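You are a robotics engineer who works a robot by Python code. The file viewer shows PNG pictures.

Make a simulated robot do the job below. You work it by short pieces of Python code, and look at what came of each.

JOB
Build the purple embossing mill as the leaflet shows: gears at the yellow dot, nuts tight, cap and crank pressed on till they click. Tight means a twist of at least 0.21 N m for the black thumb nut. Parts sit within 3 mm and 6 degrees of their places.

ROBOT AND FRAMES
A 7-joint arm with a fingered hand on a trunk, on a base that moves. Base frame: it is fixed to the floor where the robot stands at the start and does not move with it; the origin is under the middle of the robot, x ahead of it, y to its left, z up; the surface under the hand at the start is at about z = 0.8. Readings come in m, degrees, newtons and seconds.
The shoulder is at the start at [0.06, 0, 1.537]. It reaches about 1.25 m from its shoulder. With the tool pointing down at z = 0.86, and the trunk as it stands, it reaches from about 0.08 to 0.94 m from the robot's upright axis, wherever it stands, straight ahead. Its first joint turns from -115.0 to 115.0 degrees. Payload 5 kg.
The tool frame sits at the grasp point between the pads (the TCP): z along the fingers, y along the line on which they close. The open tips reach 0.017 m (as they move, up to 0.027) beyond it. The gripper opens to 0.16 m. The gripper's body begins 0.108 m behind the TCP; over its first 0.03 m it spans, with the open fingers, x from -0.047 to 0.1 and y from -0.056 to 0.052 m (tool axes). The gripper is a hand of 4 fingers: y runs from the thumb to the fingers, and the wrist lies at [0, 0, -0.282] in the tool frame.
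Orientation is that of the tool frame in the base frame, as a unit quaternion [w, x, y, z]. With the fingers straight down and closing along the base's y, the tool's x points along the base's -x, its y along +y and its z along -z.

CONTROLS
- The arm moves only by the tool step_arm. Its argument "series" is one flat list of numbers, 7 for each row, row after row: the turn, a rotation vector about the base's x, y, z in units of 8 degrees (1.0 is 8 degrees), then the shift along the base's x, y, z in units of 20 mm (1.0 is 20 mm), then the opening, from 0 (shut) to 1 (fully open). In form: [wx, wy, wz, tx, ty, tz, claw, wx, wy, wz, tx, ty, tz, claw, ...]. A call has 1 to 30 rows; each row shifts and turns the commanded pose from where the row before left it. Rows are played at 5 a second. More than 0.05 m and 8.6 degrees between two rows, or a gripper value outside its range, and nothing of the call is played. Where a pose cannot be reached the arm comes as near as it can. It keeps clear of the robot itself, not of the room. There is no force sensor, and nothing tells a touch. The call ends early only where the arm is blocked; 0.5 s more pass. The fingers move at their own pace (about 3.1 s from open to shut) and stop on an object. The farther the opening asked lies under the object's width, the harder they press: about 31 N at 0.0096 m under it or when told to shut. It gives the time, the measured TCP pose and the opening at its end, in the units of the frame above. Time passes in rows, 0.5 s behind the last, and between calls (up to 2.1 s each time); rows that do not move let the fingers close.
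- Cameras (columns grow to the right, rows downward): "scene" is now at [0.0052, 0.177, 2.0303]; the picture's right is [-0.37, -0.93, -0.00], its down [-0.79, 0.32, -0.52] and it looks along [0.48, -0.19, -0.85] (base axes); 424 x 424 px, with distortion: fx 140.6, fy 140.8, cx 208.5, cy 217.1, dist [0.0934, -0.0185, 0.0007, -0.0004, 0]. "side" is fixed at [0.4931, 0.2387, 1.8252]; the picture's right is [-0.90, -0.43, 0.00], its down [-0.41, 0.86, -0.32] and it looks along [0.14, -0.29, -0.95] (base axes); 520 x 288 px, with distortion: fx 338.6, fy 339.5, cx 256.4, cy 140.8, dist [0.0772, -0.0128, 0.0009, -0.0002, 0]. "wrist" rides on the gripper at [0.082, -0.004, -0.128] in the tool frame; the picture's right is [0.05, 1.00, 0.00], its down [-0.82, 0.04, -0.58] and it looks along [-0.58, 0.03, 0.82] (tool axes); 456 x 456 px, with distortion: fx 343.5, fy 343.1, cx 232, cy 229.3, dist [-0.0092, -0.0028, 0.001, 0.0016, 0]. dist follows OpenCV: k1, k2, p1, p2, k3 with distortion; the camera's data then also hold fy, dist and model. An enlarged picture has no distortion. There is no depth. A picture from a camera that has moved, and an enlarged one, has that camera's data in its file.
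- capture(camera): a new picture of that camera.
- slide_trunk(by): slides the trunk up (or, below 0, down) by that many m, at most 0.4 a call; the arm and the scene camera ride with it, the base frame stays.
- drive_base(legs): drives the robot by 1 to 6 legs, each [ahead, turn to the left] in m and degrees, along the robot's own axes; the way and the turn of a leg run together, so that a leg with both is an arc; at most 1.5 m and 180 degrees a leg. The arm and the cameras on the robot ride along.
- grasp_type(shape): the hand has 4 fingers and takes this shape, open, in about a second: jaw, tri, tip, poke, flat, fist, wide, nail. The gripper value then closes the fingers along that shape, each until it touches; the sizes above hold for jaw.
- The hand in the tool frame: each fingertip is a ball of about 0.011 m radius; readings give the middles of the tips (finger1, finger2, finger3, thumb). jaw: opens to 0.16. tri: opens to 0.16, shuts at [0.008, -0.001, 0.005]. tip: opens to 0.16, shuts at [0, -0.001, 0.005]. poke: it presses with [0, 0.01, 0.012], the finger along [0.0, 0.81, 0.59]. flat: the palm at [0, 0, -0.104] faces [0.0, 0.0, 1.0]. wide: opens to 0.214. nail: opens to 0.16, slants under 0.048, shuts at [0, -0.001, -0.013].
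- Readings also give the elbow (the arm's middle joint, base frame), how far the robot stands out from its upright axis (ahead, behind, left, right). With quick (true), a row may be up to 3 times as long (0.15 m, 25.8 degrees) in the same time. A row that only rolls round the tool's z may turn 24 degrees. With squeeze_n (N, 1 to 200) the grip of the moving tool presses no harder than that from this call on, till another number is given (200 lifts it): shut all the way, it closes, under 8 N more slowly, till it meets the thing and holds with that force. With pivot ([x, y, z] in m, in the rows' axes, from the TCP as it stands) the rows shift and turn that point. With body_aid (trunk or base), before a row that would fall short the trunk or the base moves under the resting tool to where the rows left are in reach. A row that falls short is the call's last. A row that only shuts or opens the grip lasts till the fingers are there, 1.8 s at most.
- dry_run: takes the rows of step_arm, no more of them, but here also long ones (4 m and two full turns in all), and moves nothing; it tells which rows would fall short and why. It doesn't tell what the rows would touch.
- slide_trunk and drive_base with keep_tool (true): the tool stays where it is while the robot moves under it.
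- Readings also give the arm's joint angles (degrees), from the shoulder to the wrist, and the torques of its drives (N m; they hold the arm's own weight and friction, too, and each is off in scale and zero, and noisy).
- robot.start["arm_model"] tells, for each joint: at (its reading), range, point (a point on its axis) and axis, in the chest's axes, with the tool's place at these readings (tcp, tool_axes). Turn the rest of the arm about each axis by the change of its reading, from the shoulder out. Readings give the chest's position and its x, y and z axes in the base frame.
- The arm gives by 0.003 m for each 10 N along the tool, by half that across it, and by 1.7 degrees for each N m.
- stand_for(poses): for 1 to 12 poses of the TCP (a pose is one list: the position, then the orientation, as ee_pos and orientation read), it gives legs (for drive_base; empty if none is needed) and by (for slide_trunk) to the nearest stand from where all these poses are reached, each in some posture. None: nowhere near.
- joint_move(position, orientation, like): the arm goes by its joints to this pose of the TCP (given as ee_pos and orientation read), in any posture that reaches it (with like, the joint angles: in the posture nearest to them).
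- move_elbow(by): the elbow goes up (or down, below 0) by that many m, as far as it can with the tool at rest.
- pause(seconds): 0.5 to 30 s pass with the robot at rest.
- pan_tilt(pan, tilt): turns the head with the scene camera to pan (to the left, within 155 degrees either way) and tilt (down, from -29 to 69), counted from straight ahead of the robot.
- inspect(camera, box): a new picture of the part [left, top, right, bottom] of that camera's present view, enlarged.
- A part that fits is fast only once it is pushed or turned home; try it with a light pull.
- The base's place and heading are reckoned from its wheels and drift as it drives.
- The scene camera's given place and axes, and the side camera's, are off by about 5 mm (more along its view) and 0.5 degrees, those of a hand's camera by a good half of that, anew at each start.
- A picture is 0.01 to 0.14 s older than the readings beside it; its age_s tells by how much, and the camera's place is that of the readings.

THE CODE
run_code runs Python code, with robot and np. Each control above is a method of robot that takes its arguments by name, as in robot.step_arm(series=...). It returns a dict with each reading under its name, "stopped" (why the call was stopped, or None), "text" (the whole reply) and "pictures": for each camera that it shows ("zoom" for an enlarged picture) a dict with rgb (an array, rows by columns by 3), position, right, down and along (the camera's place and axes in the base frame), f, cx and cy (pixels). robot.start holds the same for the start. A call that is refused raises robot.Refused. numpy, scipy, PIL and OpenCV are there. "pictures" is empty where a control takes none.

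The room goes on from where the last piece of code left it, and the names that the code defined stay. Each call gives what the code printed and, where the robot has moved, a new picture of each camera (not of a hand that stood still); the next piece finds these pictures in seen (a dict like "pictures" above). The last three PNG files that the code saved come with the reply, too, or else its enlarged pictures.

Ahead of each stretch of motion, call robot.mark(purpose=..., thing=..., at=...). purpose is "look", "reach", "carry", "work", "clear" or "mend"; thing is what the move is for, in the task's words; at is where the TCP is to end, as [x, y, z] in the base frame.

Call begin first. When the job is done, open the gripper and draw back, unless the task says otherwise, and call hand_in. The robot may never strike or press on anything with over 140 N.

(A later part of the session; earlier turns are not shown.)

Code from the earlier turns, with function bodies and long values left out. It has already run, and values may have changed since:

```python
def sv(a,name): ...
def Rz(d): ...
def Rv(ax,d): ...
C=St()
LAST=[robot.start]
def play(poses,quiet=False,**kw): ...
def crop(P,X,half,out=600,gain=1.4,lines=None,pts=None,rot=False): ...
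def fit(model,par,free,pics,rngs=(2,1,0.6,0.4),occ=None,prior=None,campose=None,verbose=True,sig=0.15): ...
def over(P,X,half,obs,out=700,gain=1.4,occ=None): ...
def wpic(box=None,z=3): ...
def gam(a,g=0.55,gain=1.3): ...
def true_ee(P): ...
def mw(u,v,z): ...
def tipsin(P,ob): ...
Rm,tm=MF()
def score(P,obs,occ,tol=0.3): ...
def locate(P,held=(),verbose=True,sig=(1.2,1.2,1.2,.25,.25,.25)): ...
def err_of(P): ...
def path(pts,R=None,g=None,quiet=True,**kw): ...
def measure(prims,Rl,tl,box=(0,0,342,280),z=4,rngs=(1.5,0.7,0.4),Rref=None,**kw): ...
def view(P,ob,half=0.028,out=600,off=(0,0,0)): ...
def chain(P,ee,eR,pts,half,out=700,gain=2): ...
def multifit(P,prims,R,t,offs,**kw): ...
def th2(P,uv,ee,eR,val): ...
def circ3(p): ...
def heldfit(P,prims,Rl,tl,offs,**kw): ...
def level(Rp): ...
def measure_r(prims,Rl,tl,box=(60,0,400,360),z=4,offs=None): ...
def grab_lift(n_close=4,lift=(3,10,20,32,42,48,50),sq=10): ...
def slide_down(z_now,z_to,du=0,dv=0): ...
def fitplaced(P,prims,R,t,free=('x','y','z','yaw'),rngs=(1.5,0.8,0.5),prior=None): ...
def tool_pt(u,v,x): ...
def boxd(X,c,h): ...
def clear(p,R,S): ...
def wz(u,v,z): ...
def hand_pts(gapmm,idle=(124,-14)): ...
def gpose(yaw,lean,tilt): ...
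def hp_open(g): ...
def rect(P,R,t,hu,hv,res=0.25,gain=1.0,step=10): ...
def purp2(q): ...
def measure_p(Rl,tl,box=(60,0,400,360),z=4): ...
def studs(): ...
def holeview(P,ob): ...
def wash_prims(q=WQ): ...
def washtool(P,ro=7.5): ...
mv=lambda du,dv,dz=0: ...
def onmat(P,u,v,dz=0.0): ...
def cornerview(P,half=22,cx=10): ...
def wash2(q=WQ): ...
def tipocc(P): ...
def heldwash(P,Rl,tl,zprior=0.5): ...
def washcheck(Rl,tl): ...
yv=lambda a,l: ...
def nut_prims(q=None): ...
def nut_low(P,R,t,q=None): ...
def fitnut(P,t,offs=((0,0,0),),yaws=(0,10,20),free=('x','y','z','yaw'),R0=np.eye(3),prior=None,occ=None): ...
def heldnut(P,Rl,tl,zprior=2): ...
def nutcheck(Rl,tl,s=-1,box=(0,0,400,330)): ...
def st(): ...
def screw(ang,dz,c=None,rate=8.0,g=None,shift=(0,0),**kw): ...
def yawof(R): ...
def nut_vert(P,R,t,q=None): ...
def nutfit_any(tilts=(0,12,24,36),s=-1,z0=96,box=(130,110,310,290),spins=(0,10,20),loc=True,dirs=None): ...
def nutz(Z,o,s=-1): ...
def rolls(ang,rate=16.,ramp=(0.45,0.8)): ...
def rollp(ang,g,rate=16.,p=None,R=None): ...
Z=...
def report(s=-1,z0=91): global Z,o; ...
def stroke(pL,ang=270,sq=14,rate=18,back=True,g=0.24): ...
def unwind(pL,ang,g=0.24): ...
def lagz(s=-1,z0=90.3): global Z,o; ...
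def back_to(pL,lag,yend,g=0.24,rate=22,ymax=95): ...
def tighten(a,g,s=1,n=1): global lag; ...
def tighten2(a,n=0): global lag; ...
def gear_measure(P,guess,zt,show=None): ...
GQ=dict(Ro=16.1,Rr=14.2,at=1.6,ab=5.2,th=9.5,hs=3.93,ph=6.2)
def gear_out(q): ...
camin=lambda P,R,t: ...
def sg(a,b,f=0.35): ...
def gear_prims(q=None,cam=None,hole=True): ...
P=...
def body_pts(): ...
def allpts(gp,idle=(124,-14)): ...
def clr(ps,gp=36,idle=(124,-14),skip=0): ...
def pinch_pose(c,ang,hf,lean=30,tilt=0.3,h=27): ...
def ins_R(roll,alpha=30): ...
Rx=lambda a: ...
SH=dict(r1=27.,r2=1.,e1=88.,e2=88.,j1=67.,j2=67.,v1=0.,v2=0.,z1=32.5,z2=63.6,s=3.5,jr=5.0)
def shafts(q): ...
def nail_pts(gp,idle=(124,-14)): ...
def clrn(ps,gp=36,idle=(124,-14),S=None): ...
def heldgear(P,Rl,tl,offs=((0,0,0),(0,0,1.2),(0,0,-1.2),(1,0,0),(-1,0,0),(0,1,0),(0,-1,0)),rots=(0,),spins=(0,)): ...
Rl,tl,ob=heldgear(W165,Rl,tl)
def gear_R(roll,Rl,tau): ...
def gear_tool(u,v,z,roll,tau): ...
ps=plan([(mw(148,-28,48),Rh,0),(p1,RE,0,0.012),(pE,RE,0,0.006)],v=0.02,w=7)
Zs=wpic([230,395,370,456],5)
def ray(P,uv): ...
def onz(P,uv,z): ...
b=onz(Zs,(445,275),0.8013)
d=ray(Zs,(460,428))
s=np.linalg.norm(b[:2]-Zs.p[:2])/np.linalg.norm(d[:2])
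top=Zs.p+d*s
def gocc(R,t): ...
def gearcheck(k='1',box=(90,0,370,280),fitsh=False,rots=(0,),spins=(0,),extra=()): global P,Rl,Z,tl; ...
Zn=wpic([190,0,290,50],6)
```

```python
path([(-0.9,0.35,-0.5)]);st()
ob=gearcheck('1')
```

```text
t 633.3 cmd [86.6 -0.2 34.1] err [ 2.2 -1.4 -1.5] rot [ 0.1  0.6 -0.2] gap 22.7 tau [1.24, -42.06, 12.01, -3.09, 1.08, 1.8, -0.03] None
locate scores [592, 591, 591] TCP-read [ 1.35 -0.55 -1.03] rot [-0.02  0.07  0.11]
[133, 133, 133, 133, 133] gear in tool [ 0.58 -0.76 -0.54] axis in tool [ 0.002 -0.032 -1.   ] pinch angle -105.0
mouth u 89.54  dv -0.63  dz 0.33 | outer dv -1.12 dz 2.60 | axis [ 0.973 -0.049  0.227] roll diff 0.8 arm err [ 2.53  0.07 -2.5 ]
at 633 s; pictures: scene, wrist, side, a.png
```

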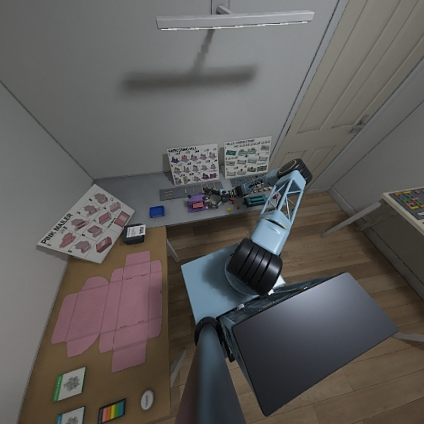

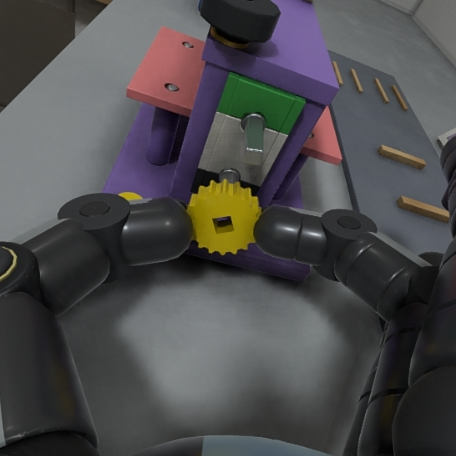

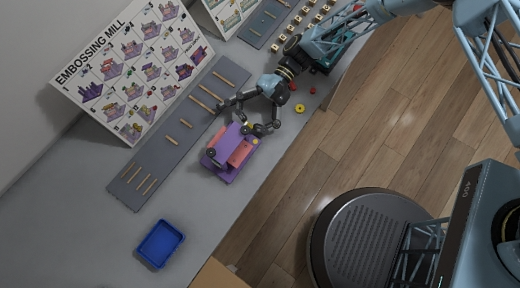

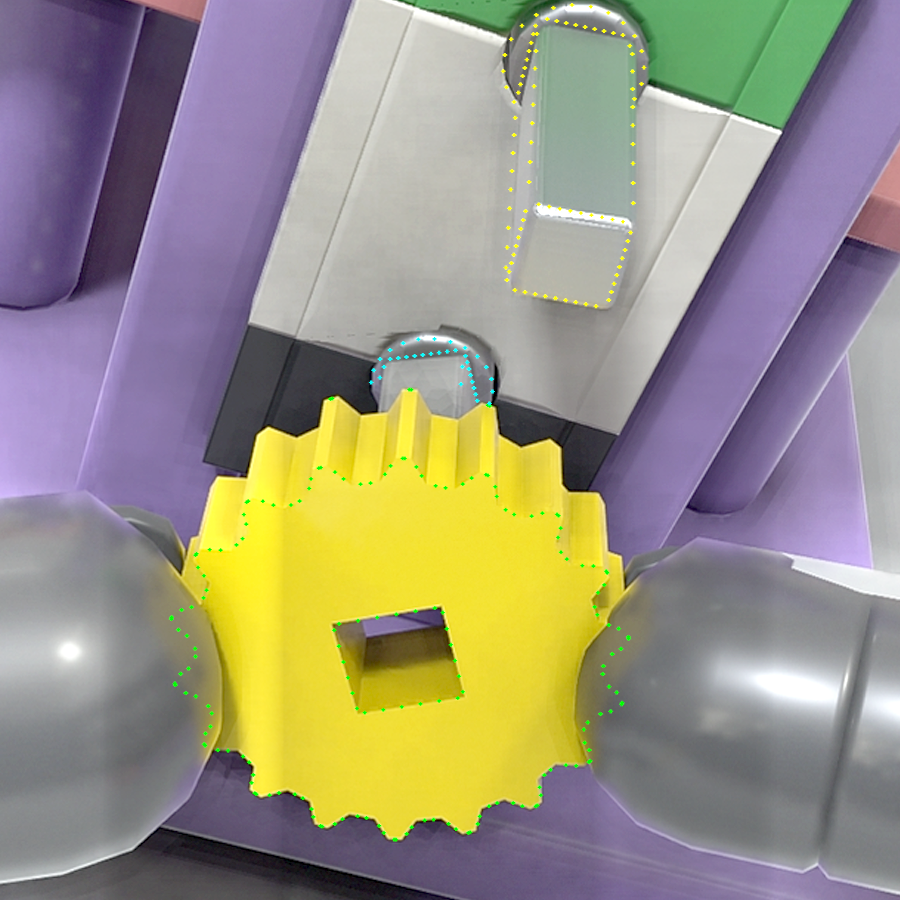

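```python
path([(-0.6,0.45,0),(-2.2,0.45,0)]);st()
ob=gearcheck('1')
```

```text
t 634.0 cmd [84.4  0.3 34.1] err [ 2.6  0.4 -1.7] rot [0.2 0.6 0. ] gap 22.7 tau [0.37, -42.15, 12.37, -3.53, 1.16, 1.6, 0.11] None
locate scores [575, 575, 574] TCP-read [ 0.09 -0.26 -0.88] rot [-0.08 -0.01  0.14]
[132, 132, 132, 132, 132] gear in tool [ 0.82 -0.76 -0.58] axis in tool [-0.018 -0.03  -0.999] pinch angle -105.0
mouth u 87.65  dv 0.24  dz 0.51 | outer dv -0.18 dz 2.60 | axis [ 0.977 -0.041  0.209] roll diff 0.7 arm err [ 2.86  0.56 -2.55]
at 634 s; pictures: scene, wrist, side, a.png
```

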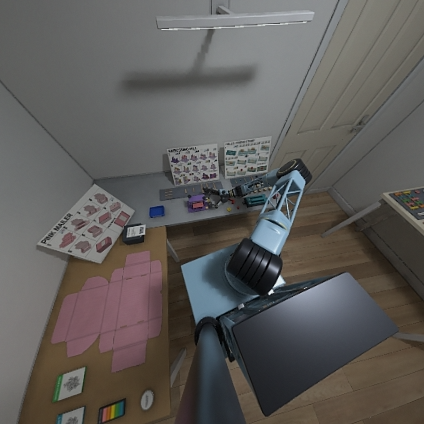

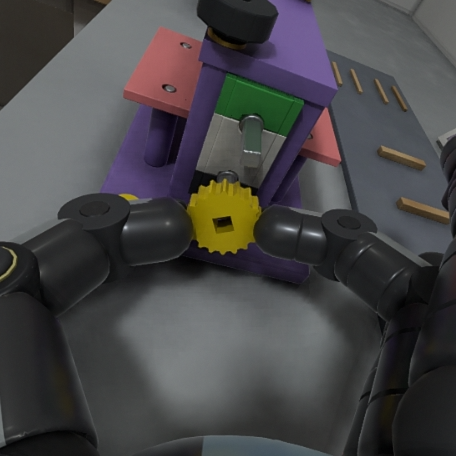

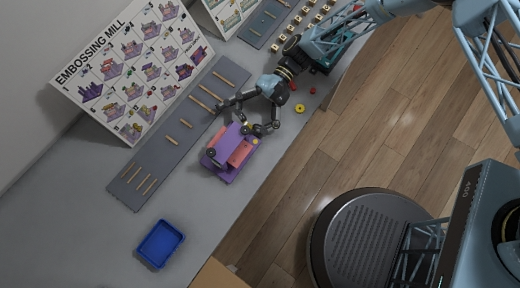

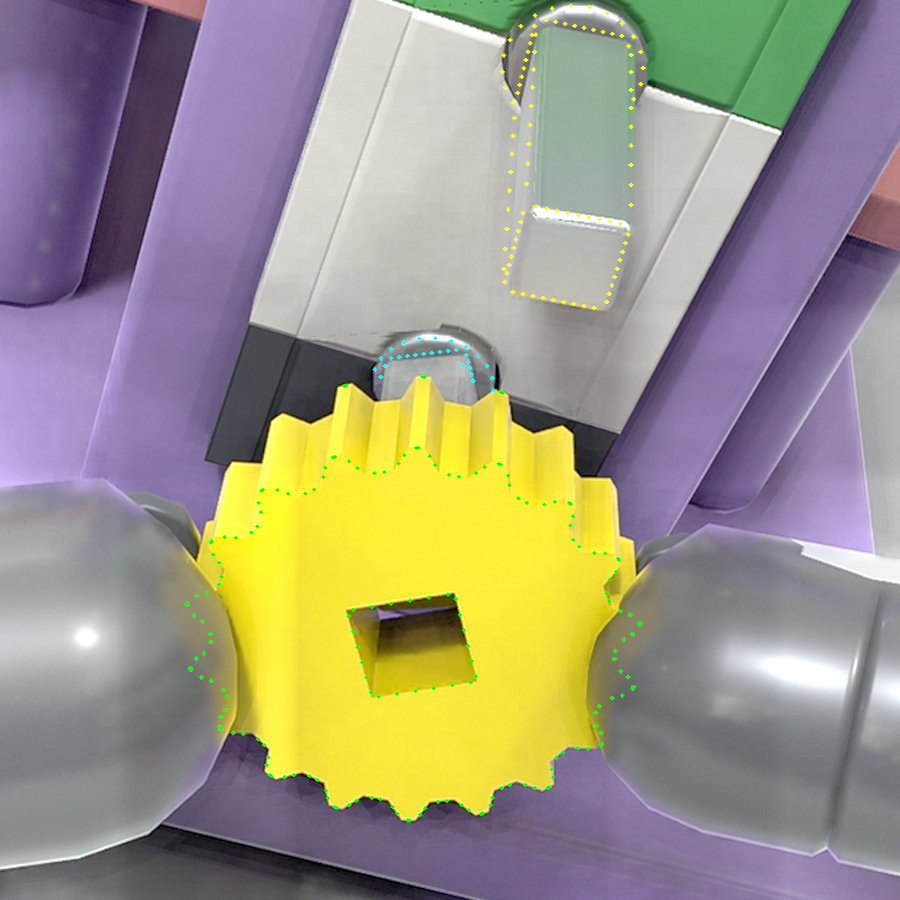

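```python
def holeview(k='1',ob=None,half=0.008):
    H=wpic([205,205,243,243],6);H.p,H.R=P.p.copy(),P.R.copy()
    c=ob[0][1]+ob[0][0][:,2]*0.008
    a=gam(crop(H,c,half,600,2.0),0.55)
    s=shafts(SH)[int(k)-1];e=SH['e'+k];S=[(3.4,3.4),(-3.4,3.4),(-3.4,-3.4),(3.4,-3.4)]
    end=[(s[0],s[1],[('seg',(e,*S[i]),(e,*S[(i+1)%4]),14) for i in range(4)])]
    h=GQ['hs'];Q=[(h,h),(-h,h),(-h,-h),(h,-h)]
    mouth=[(ob[0][0],ob[0][1],[('seg',(*Q[i],0),(*Q[(i+1)%4],0),14) for i in range(4)])]
    b=gam(over(H,c,half,mouth+end,600,2.0),0.55);sv(np.hstack([a,b]),'b.png')
holeview('1',ob)
```

```text
at 634 s; pictures: b.png
```

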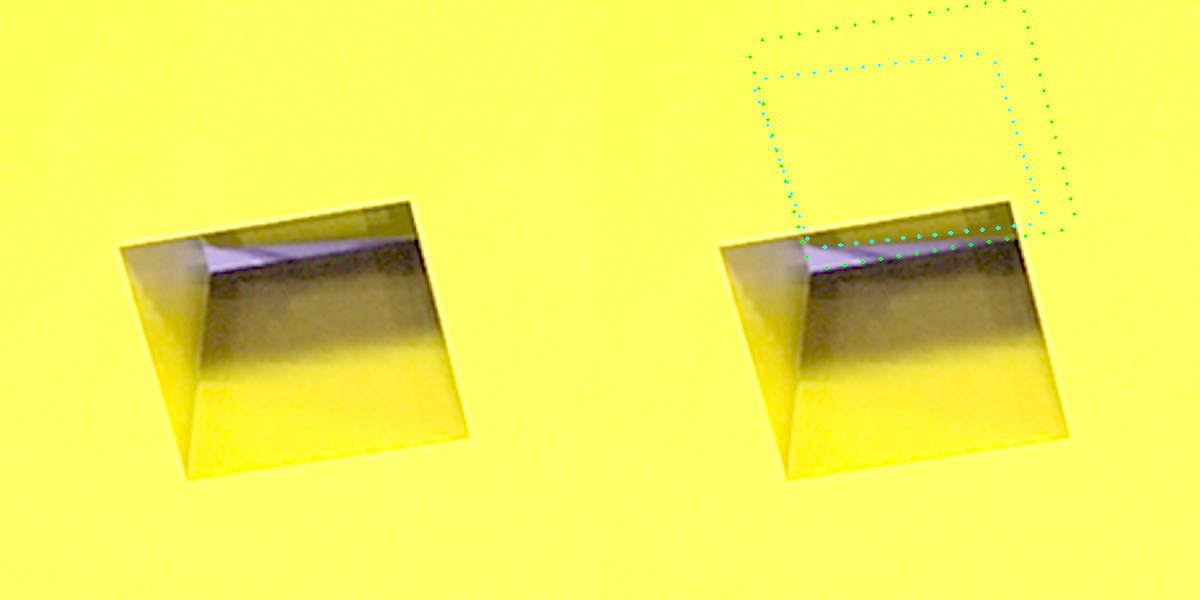

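```python
def nudge(steps,roll=0,tau=0,piv=None,g=None):
    """steps of (du,dv,dz) mm; roll about u and tau about the pinch line, spread over the steps, about piv"""
    p0,R0=C.p.copy(),C.R.copy();c=p0+R0@tl/1000 if piv is None else piv;ps=[];n=len(steps)
    sgn=1 if (Rv(R0[:,1],1)@R0)[2,2]<R0[2,2] else -1
    for i,s in enumerate(steps):
        f=(i+1)/n;Q=Rv(Rm[:,0],roll*f)@Rv(R0[:,1],sgn*tau*f);ps.append((c+Q@(p0-c)+mv(*s),Q@R0,C.g if g is None else g))
    return play(ps,quiet=True)
SH['r1']=29
nudge([(0,-0.3,-0.5)],roll=-2);nudge([(-0.7,0,-0.1),(-1.5,0,-0.2)]);st()
ob=gearcheck('1');holeview('1',ob)
```

```text
t 635.1 cmd [82.9 -0.1 33.3] err [ 2.   0.1 -1.2] rot [-0.   0.2 -0.2] gap 22.7 tau [0.3, -41.88, 11.73, -3.9, 1.04, 1.76, 0.09] None
locate scores [577, 576, 576] TCP-read [-0.03 -1.39 -0.86] rot [0.03 0.01 0.11]
[130, 130, 130, 130, 130] gear in tool [ 0.76 -0.72 -0.58] axis in tool [-0.012 -0.033 -0.999] pinch angle -105.0
mouth u 86.67  dv -0.29  dz 0.22 | outer dv -0.70 dz 2.39 | axis [ 0.975 -0.041  0.217] roll diff 1.2 arm err [ 3.37  0.28 -2.09]
at 635 s; pictures: scene, wrist, side, a.png, b.png
```

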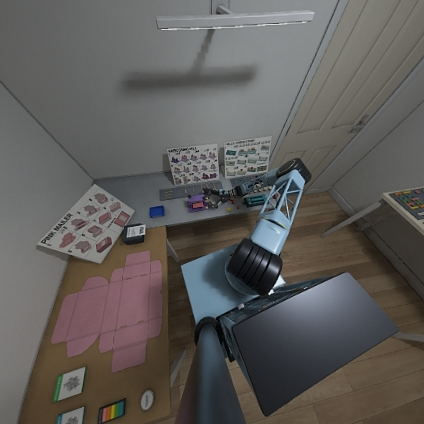

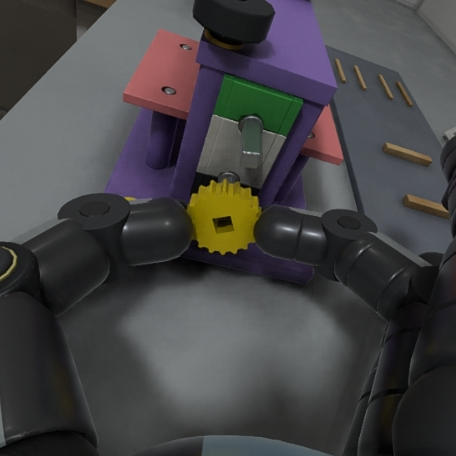

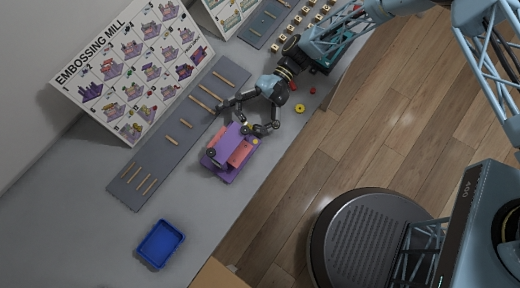

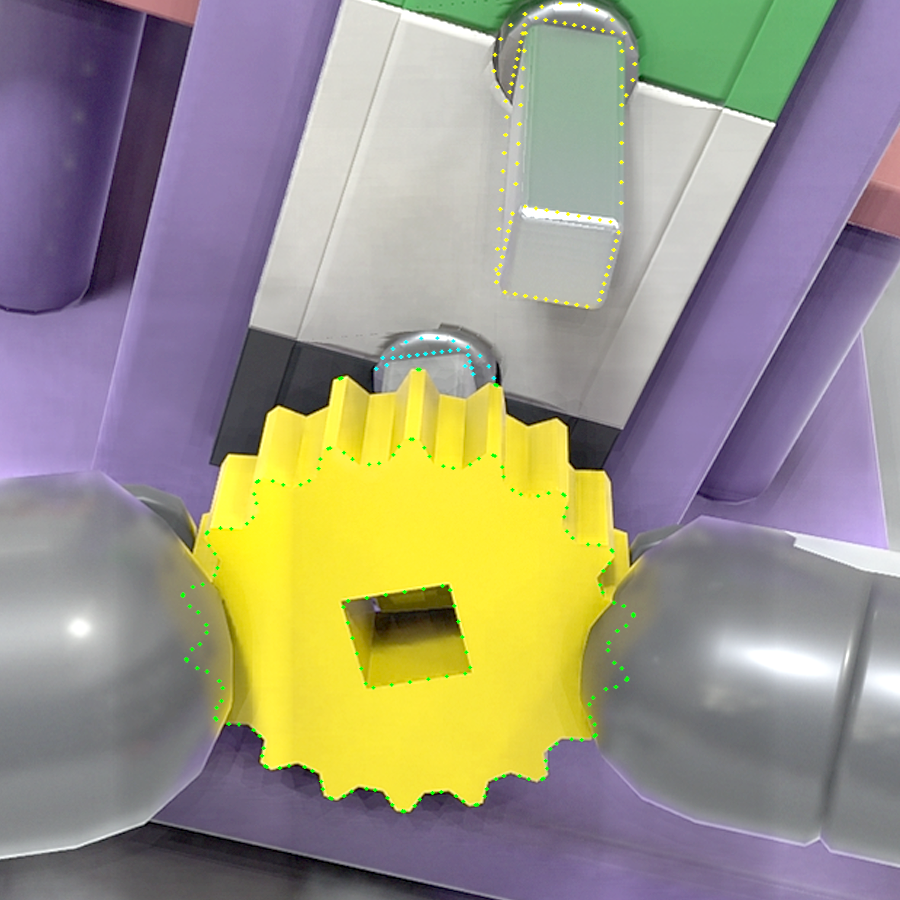

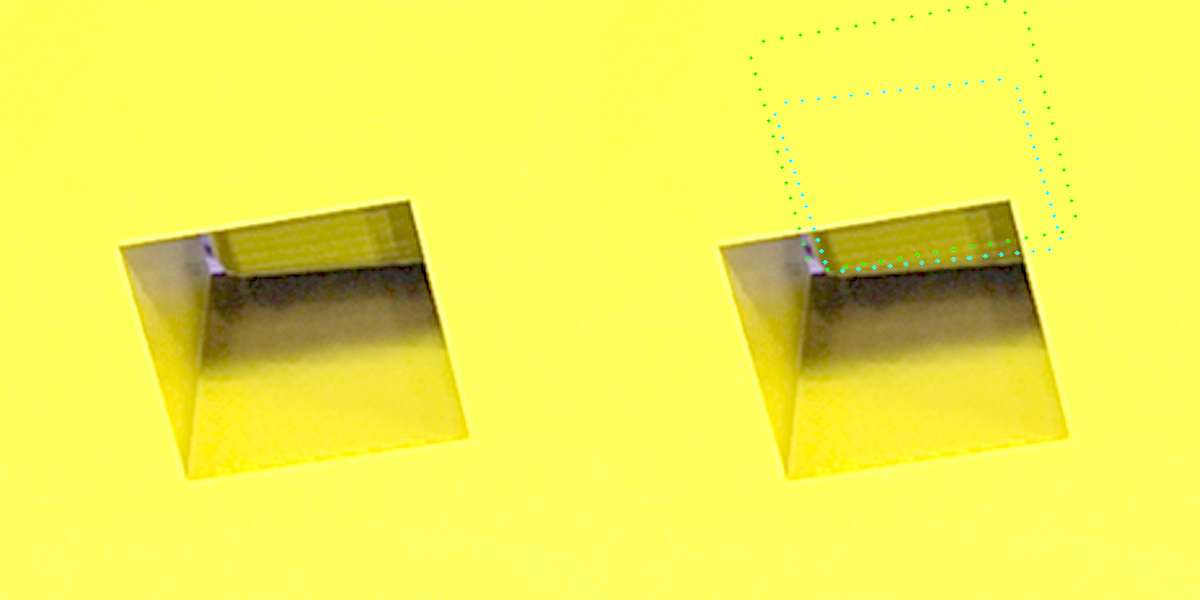

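```python
robot.mark(purpose='work',thing='first yellow gear onto the lower shaft',at=[float(x) for x in C.p+mv(-21,0.5,-2)])
nudge([(-1.2,0.1,-0.2),(-2.4,0.2,-0.6),(-3.6,0.3,-1.1)]);st()
ob=gearcheck('1',rots=(0,-5,5));holeview('1',ob)
```

```text
t 636.1 cmd [79.3  0.2 32.2] err [ 2.6 -0.1 -2.1] rot [-0.1  0.2  0. ] gap 22.6 tau [-0.27, -40.3, 12.5, -2.94, 1.25, 1.56, 0.12] None
locate scores [550, 549, 549] TCP-read [ 0.16 -0.97  0.16] rot [-0.02 -0.01  0.21]
[139, 139, 139, 139, 139, 139] gear in tool [ 2.24 -0.29  1.37] axis in tool [-0.101 -0.173 -0.98 ] pinch angle -103.5
mouth u 81.01  dv -0.01  dz 0.27 | outer dv -1.53 dz 1.21 | axis [ 0.984 -0.153  0.094] roll diff -0.8 arm err [ 3.57  0.2  -1.97]
at 636 s; pictures: scene, wrist, side, a.png, b.png
```

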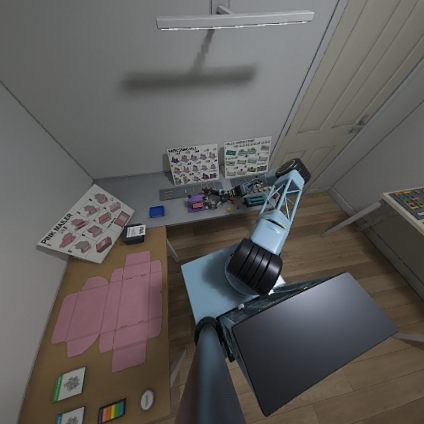

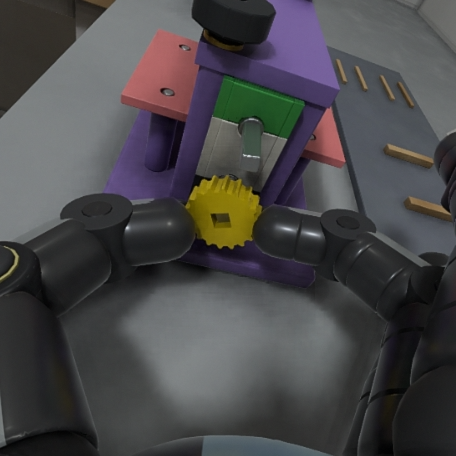

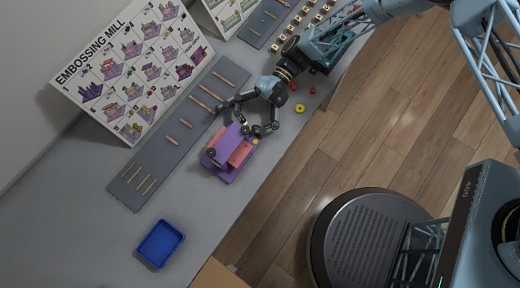

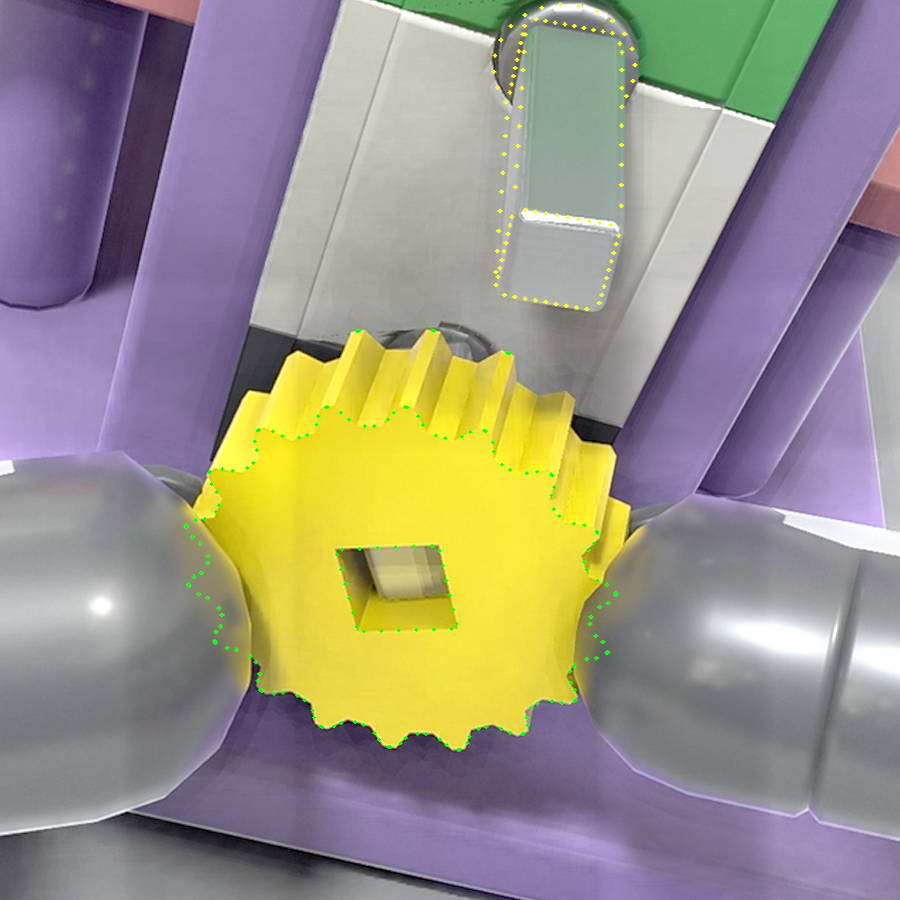

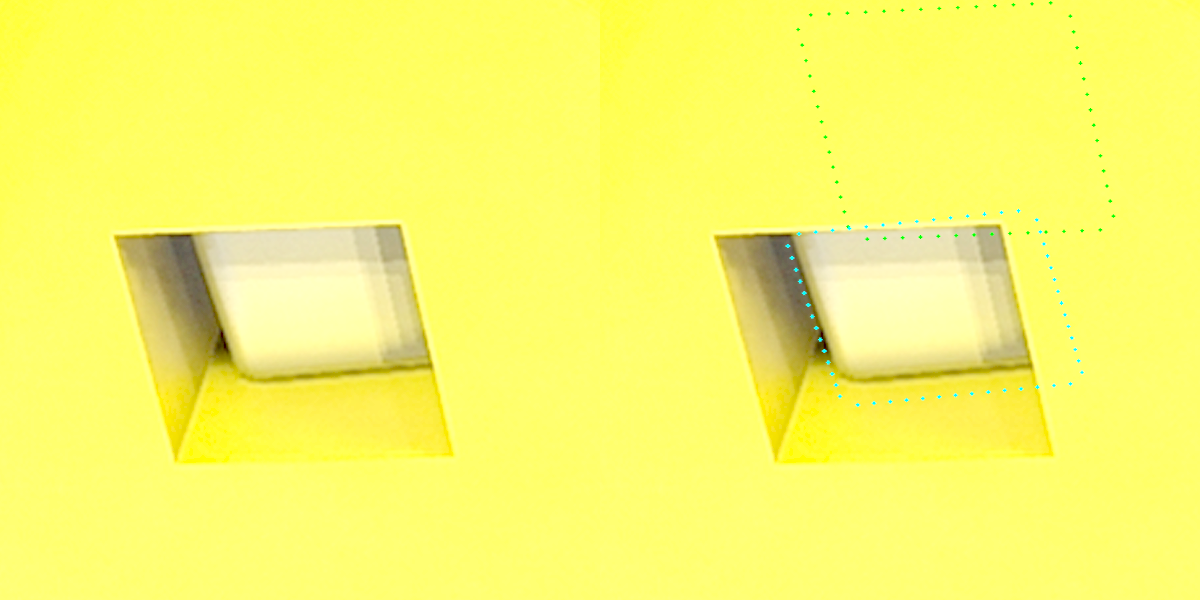

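```python
nudge([(-0.8,0.7,-0.6),(-2.5,1.2,-1.0),(-5,1.2,-1.0),(-7.5,1.2,-1.0)],g=0.135);st();print(LAST[0]['fingertips'])
ob=gearcheck('1',rots=(0,-5,5))
```

```text
t 637.4 cmd [71.8  1.4 31.2] err [ 4.4 -0.4 -1.1] rot [-0.2  0.2  0.1] gap 22.6 tau [-4.11, -39.01, 14.17, -1.0, 1.47, 2.17, 0.18] None
[[0.0294, 0.0979, 0.0031], [0.0006, 0.0207, -0.0125], [-0.0296, 0.1063, 0.0], [0.0007, -0.0259, -0.0144]]
locate scores [543, 542, 542] TCP-read [ 0.34 -1.61 -1.23] rot [-0.06  0.04  0.16]
[146, 146, 146, 146, 146, 146] gear in tool [ 3.79 -0.29  0.68] axis in tool [-0.211 -0.149 -0.966] pinch angle -104.9
mouth u 76.18  dv 0.83  dz 0.49 | outer dv -0.20 dz 0.45 | axis [ 0.995 -0.102 -0.005] roll diff 0.2 arm err [ 5.93  0.23 -2.36]
at 637 s; pictures: scene, wrist, side, a.png
```

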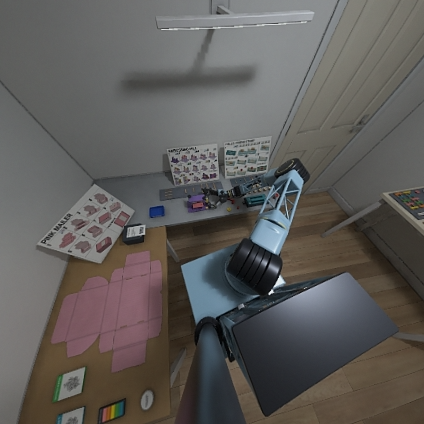

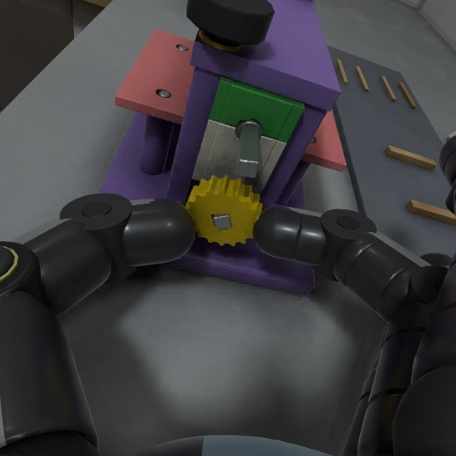

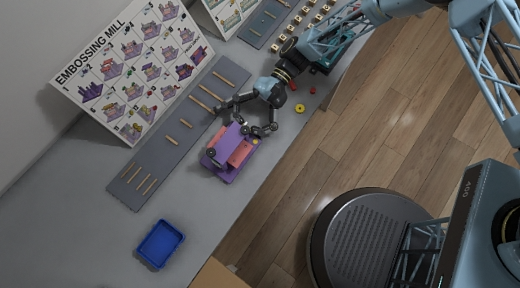

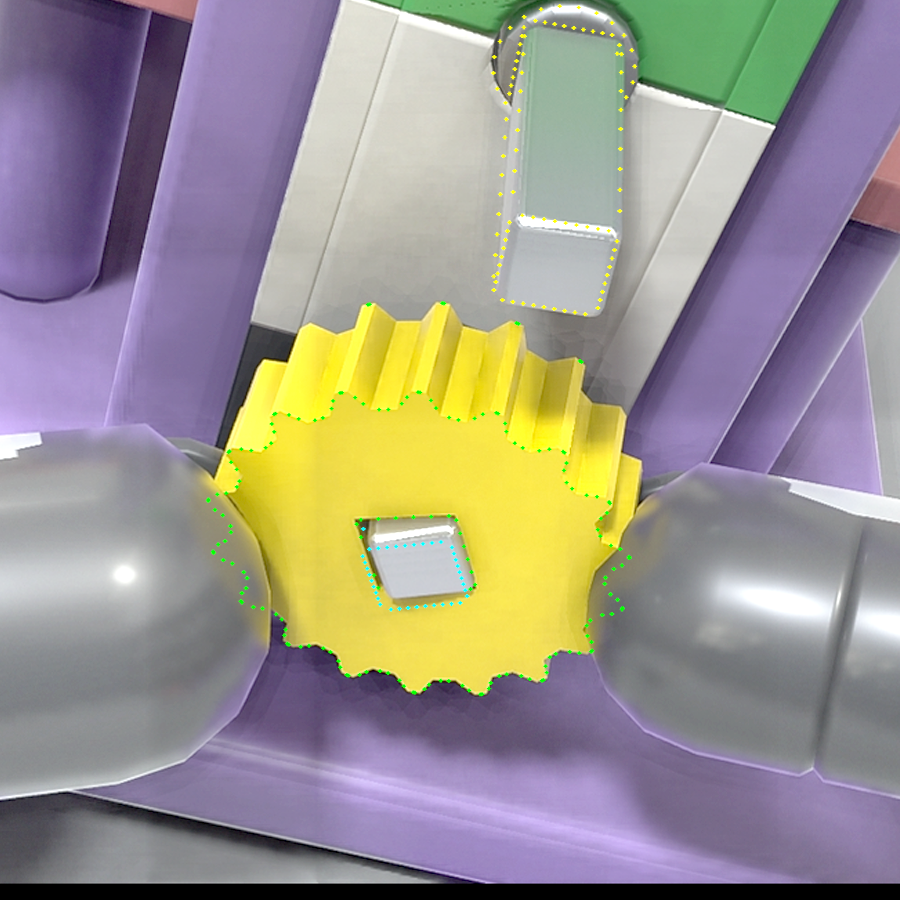

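```python
c=mw(86,-0.4,31.7)+mv(-3,0,2);p0,R0=C.p.copy(),C.R.copy()
ps=[(c+Rz(a)@(p0-c)+mv(du,dv,0),Rz(a)@R0,C.g) for a,du,dv in((2,1.2,0),(4,1.5,0),(6,0.5,0),(6,-1.5,0),(6,-3.5,0))]
play(ps,quiet=True);st();print(LAST[0]['fingertips'])
Rl=Rv([1,0,0],0)@Rl
def gearon(k='1',u0=(67,70,73,76),rolls_=(0,),spin=None,box=(90,0,370,280),extra=()):
    """gear on its shaft: fit in the mill frame"""
    global P,Z,Rl,tl
    P=wpic(list(box),4)
    locate(P,[(Rm@np.array([[0,0,1],[1,0,0],[0,1,0.]]),mw(66,0,SH['z'+k]),[('scyl',(0,0,9),2,16.5,11)])]+list(extra),verbose=False)
    Z=wpic([150,130,310,290],5);Z.p,Z.R=P.p.copy(),P.R.copy();res=[]
    for u in u0:
        for a in rolls_:
            R=Rm@Rx(GR[k]+a)@np.array([[0,0,1],[1,0,0],[0,1,0.]]);t=mw(u,SH['v'+k],SH['z'+k]);pr=gear_prims(cam=camin(Z,R,t),hole=False)
            q=dict(u=u,v=0,z=0,r=0,a=0,b=0)
            m=lambda q:[(Rv(Rm[:,2],q['a'])@Rv(Rm[:,1],q['b'])@Rv(Rm[:,0],q['r'])@R,mw(q['u'],SH['v'+k]+q['v'],SH['z'+k]+q['z']),pr)]
            q=fit(m,q,list(q),[Z],rngs=(1.5,0.8,0.5,0.3),occ=tipocc(Z)+list(extra),prior={'v':0.7,'z':0.7,'a':4,'b':4},verbose=False)
            res.append((score(Z,m(q),tipocc(Z)),a,q,m(q)))
    res.sort(key=lambda x:-x[0]);sc,a,q,ob=res[0];GR[k]+=a+q['r']
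    eR,ee=true_ee(Z);Rl=eR.T@ob[0][0];tl=eR.T@(ob[0][1]-ee)*1000
    print([round(x[0]) for x in res[:5]],{n:round(float(x),2) for n,x in q.items()},'square at',round((GR[k]+45)%90-45,1),'arm err',err_of(P));tipsin(Z,[(Rm,mw(q['u'],SH['v'+k],SH['z'+k]))])
    sv(gam(over(P,mw(78,0,SH['z'+k]+6),0.036,[(ob[0][0],ob[0][1],gear_prims(cam=camin(Z,*ob[0][:2])))],900,1.3),0.75),'a.png');return ob
x=Rm.T@ob[0][0][:,0];GR={'1':np.degrees(np.arctan2(x[2],x[1]))};print(GR)
ob=gearon('1',u0=(68,70,72,74,76))
```

```text
t 639.0 cmd [68.2  0.2 31.2] err [ 2.2  2.1 -2. ] rot [-0.2  0.4 -0.4] gap 21.6 tau [-0.29, -41.69, 10.38, -2.91, 0.75, 1.56, 0.13] None
[[0.0298, 0.1048, -0.001], [0.0006, 0.0207, -0.0125], [-0.0301, 0.1127, -0.0054], [0.0001, -0.0249, -0.014]]
{'1': np.float64(119.23237875450134)}
[113, 113, 38, 23, 21] {'u': 68.52, 'v': -0.19, 'z': 0.18, 'r': -0.29, 'a': -2.29, 'b': 1.07} square at 28.9 arm err [ 2.79  0.61 -2.82]
tips in part frame [array([11.4, 22. ,  5.2]), array([ 19.5, -21.5,  -5.9])]
at 639 s; pictures: scene, wrist, side, a.png
```

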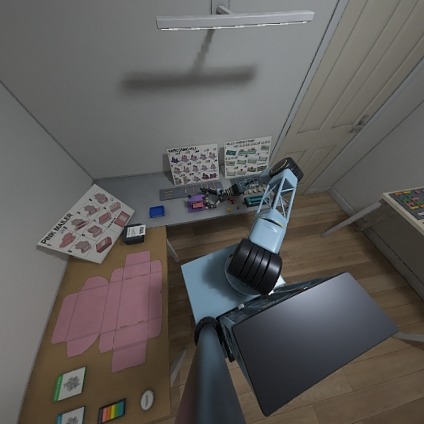

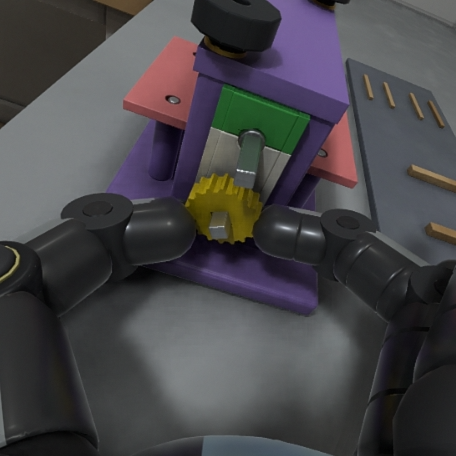

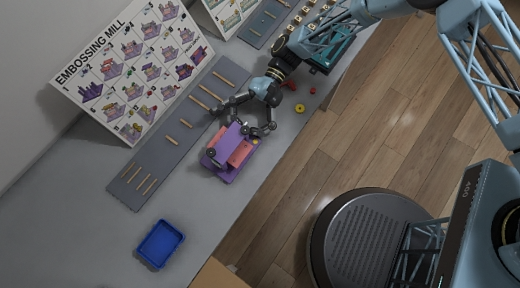

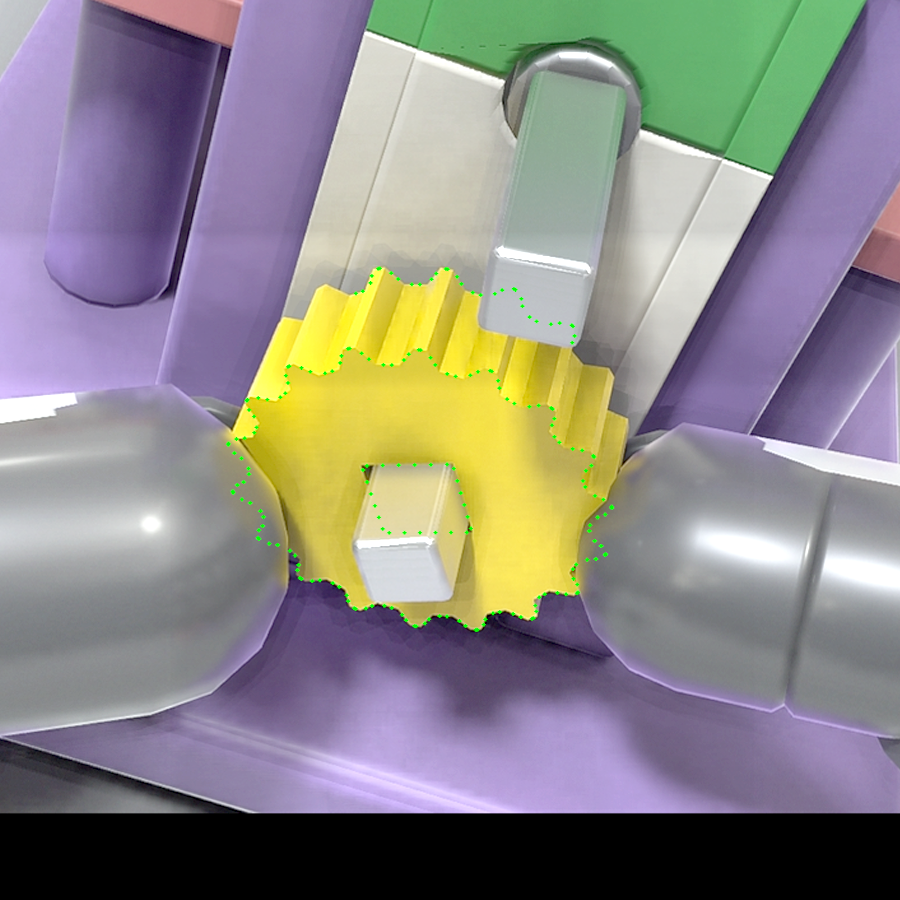

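```python
AX1=mw(76,SH['v1'],SH['z1'])+(C.p-true_ee(Z)[1])
nudge([(-1.5,0,0),(-3.0,0,0),(-3.4,0,0)],roll=-7,piv=AX1);st();print(LAST[0]['fingertips'])
ob=gearon('1',u0=(65,66.5),rolls_=(-7,-3))
```

```text
t 640.1 cmd [64.8 -0.2 31.1] err [ 1.9  1.5 -2.1] rot [ 0.   0.2 -0.4] gap 21.6 tau [-1.33, -41.74, 11.85, -3.71, 1.37, 1.42, 0.05] None
[[0.0304, 0.0988, 0.0028], [0.0006, 0.0207, -0.0125], [-0.0293, 0.1045, 0.0006], [0.0001, -0.0249, -0.014]]
[107, 107, 107, 107] {'u': 66.32, 'v': 0.39, 'z': 0.57, 'r': 0.25, 'a': -2.35, 'b': 0.59} square at 22.2 arm err [ 3.8   1.24 -2.45]
tips in part frame [array([11.2, 23.1,  2.8]), array([ 19.4, -21.4,  -2.9])]
at 640 s; pictures: scene, wrist, side, a.png
```

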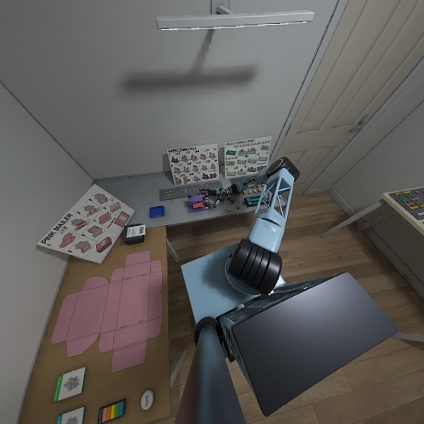

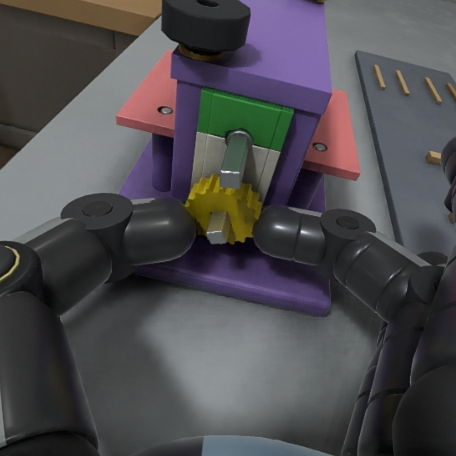

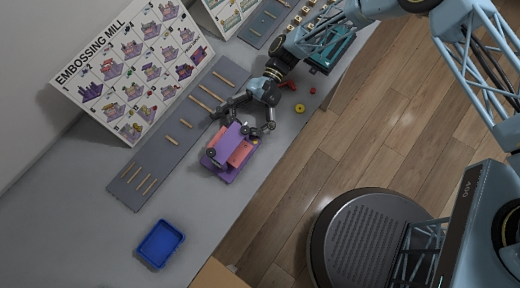

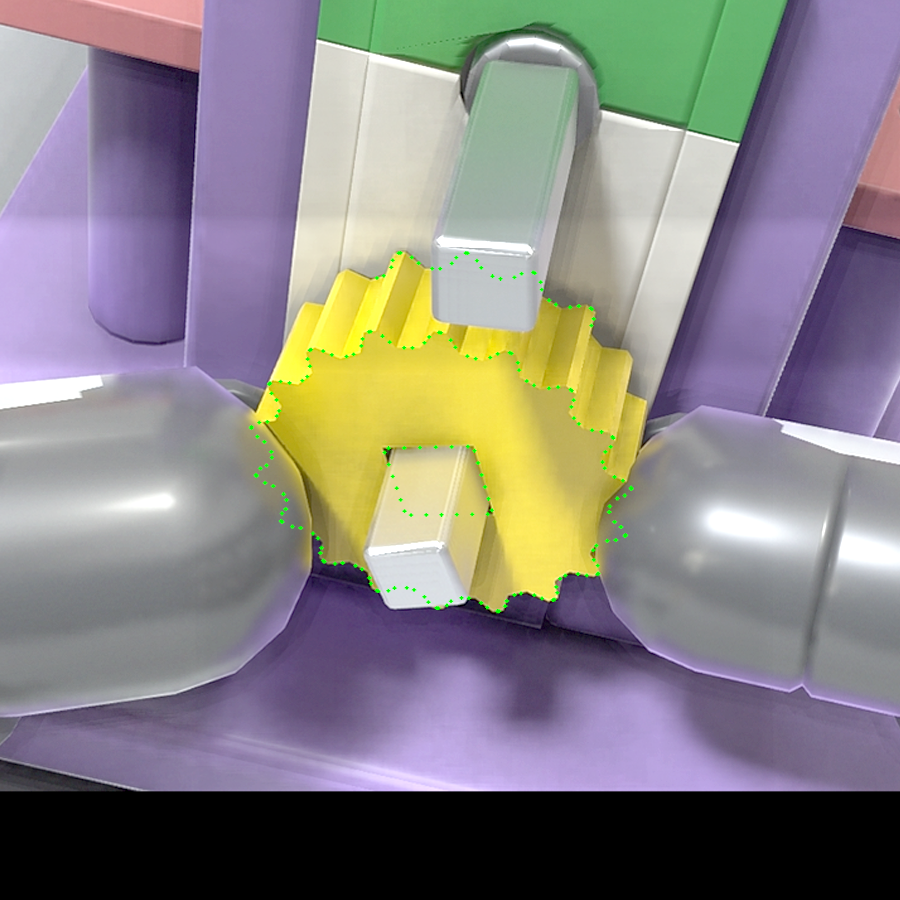

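```python
nudge([(0,1.3,0),(0,2.5,0.3),(0,2.4,2.0),(0,2.4,3.8),(0,2.5,5.3)],g=0.17);st();print(LAST[0]['fingertips'])
ob=gearon('1',u0=(66,),rolls_=(-24,-18,-12,-6,0))
```

```text
t 641.5 cmd [64.8  2.3 36.4] err [ 2.4 -0.3 -0.5] rot [ 0.1  0.4 -0.3] gap 27.4 tau [-0.29, -43.38, 12.39, -4.8, 1.64, 1.72, 0.09] None
[[0.0298, 0.1006, 0.0019], [0.0, 0.0239, -0.0122], [-0.03, 0.1058, -0.0003], [-0.0008, -0.0275, -0.0136]]
[88, 64, 60, 58, 53] {'u': 66.62, 'v': 1.34, 'z': 1.86, 'r': 0.23, 'a': -1.78, 'b': 0.7} square at -1.6 arm err [ 2.95  0.34 -1.58]
tips in part frame [array([ 9.5, 27.9,  8.8]), array([ 18.3, -22.3,   2. ])]
at 645 s; pictures: scene, wrist, side, a.png
```

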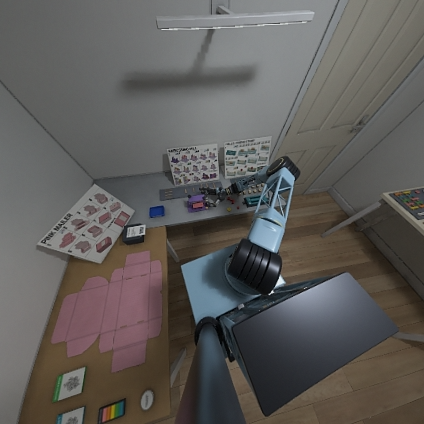

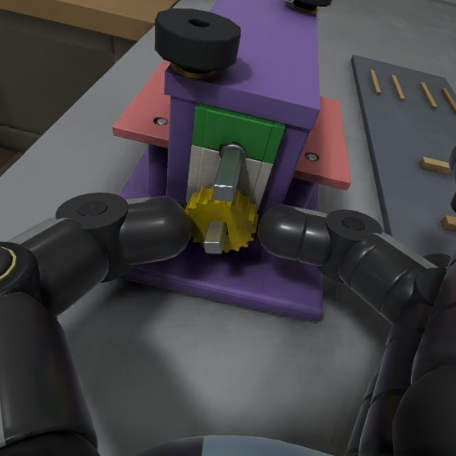

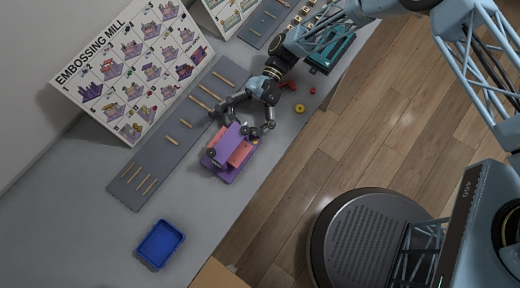

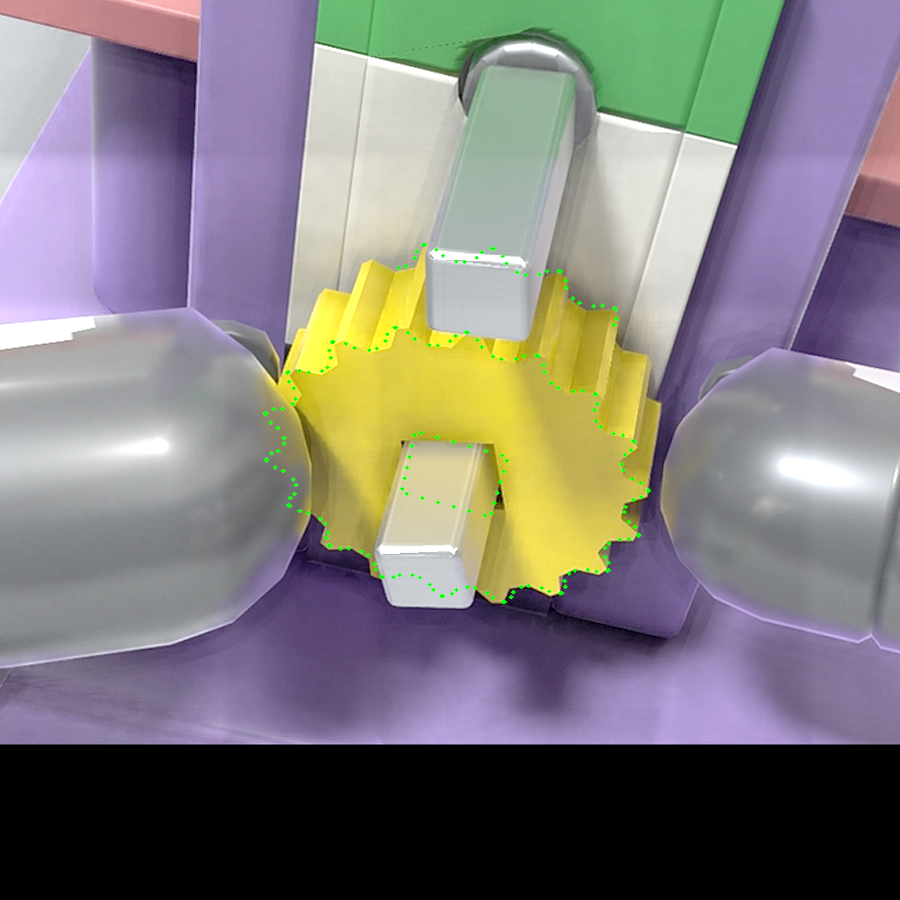

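```python
def sqfit(k,P,r0=(0,10,20),e0=(87.2,),occ=None,verbose=True):
    res=[]
    for r in r0:
      for e in e0:
        q=dict(r=r,v=SH['v'+k],z=SH['z'+k],e=e)
        m=lambda q:[(Rm@Rx(q['r']),mw(0,q['v'],q['z']),[('box',(q['e']-4.5,0,0),(4.5,3.4,3.4))])]
        q=fit(m,q,list(q),[P],rngs=(1.2,0.7,0.4,0.3),occ=occ or [],prior={'e':0.6},verbose=False);res.append((score(P,m(q),occ or []),q,m(q)))
    res.sort(key=lambda x:-x[0])
    if verbose:print('shaft',k,[(round(s),{n:round(float(x),1) for n,x in q.items()}) for s,q,_ in res[:3]])
    return res[0][1:]
GR['1']+=20
ob=gearon('1',u0=(66,),rolls_=(0,));q,s_=sqfit('1',Z);q2,s2=sqfit('2',Z,r0=(7,),e0=(88,))
sv(gam(over(Z,mw(80,0,36),0.026,ob+s_,800,1.3),0.75),'a.png')
```

```text
[83] {'u': 66.81, 'v': 1.43, 'z': 1.55, 'r': -0.01, 'a': -2.31, 'b': 0.55} square at 18.4 arm err [ 3.09  0.28 -1.74]
tips in part frame [array([ 9.5, 27.8,  8.6]), array([ 18.2, -22.4,   1.8])]
shaft 1 [(63, {'r': 15.8, 'v': 0.7, 'z': 31.9, 'e': 87.2}), (60, {'r': -1.7, 'v': -0.3, 'z': 30.7, 'e': 86.3}), (47, {'r': 3.6, 'v': -0.0, 'z': 30.9, 'e': 86.4})]
shaft 2 [(51, {'r': 10.1, 'v': 0.4, 'z': 62.8, 'e': 87.9})]
at 650 s; pictures: a.png
```

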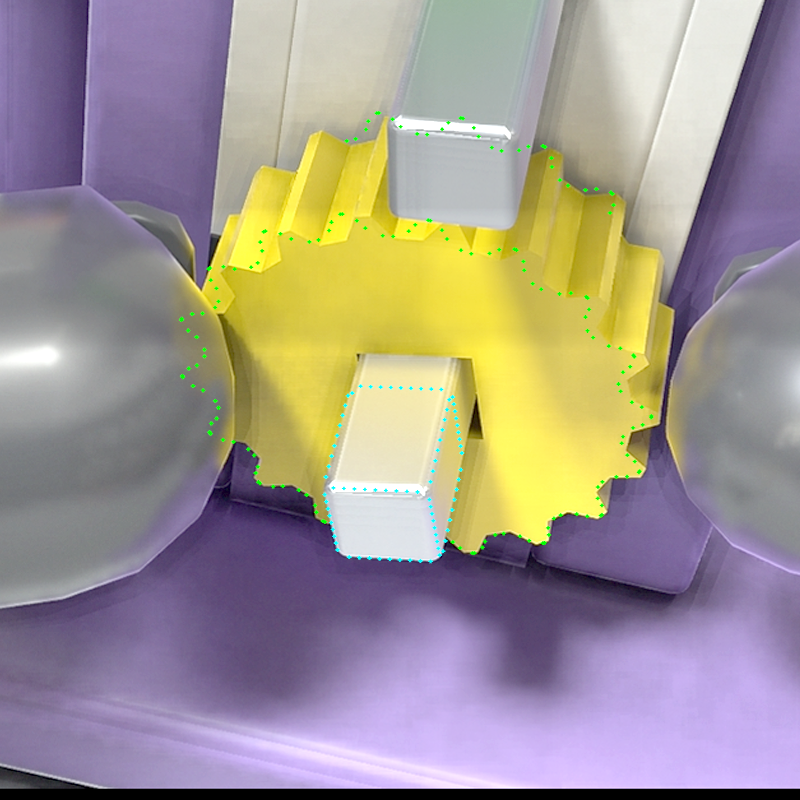

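```python
nudge([(1.2,-2.5,-0.3),(1.5,-5.2,-0.6),(1.5,-5.2,-1.5),(1.5,-4.8,-2.7),(1.5,-4.4,-3.8)]);st();print(LAST[0]['fingertips'])
GR['1']=90+8
ob=gearon('1',u0=(66,),rolls_=(-9,-6,-3,0,3,6));q,s_=sqfit('1',Z,r0=(-4,2,8,14))
sv(gam(over(Z,mw(80,0,36),0.026,ob+s_,800,1.3),0.75),'a.png')
```

```text
t 653.8 cmd [66.3 -2.1 32.6] err [ 1.4  0.1 -0.8] rot [ 0.1  0.4 -0.3] gap 26.6 tau [0.63, -42.26, 10.92, -4.43, 0.9, 1.81, 0.13] None
[[0.0306, 0.1177, -0.0088], [0.0001, 0.0239, -0.0121], [-0.0295, 0.119, -0.0101], [0.0003, -0.0267, -0.0133]]
[122, 122, 121, 114, 114] {'u': 66.05, 'v': -0.01, 'z': 0.48, 'r': 6.69, 'a': -0.61, 'b': -0.08} square at 8.7 arm err [ 3.46  0.55 -1.94]
tips in part frame [array([12. , 23.7,  4.8]), array([ 20.2, -25.9,  -1.1])]
shaft 1 [(65, {'r': 4.2, 'v': -0.0, 'z': 33.9, 'e': 88.8}), (64, {'r': 4.0, 'v': -0.0, 'z': 34.1, 'e': 89.0}), (64, {'r': 10.6, 'v': -0.3, 'z': 32.7, 'e': 87.9})]
at 654 s; pictures: scene, wrist, side, a.png
```

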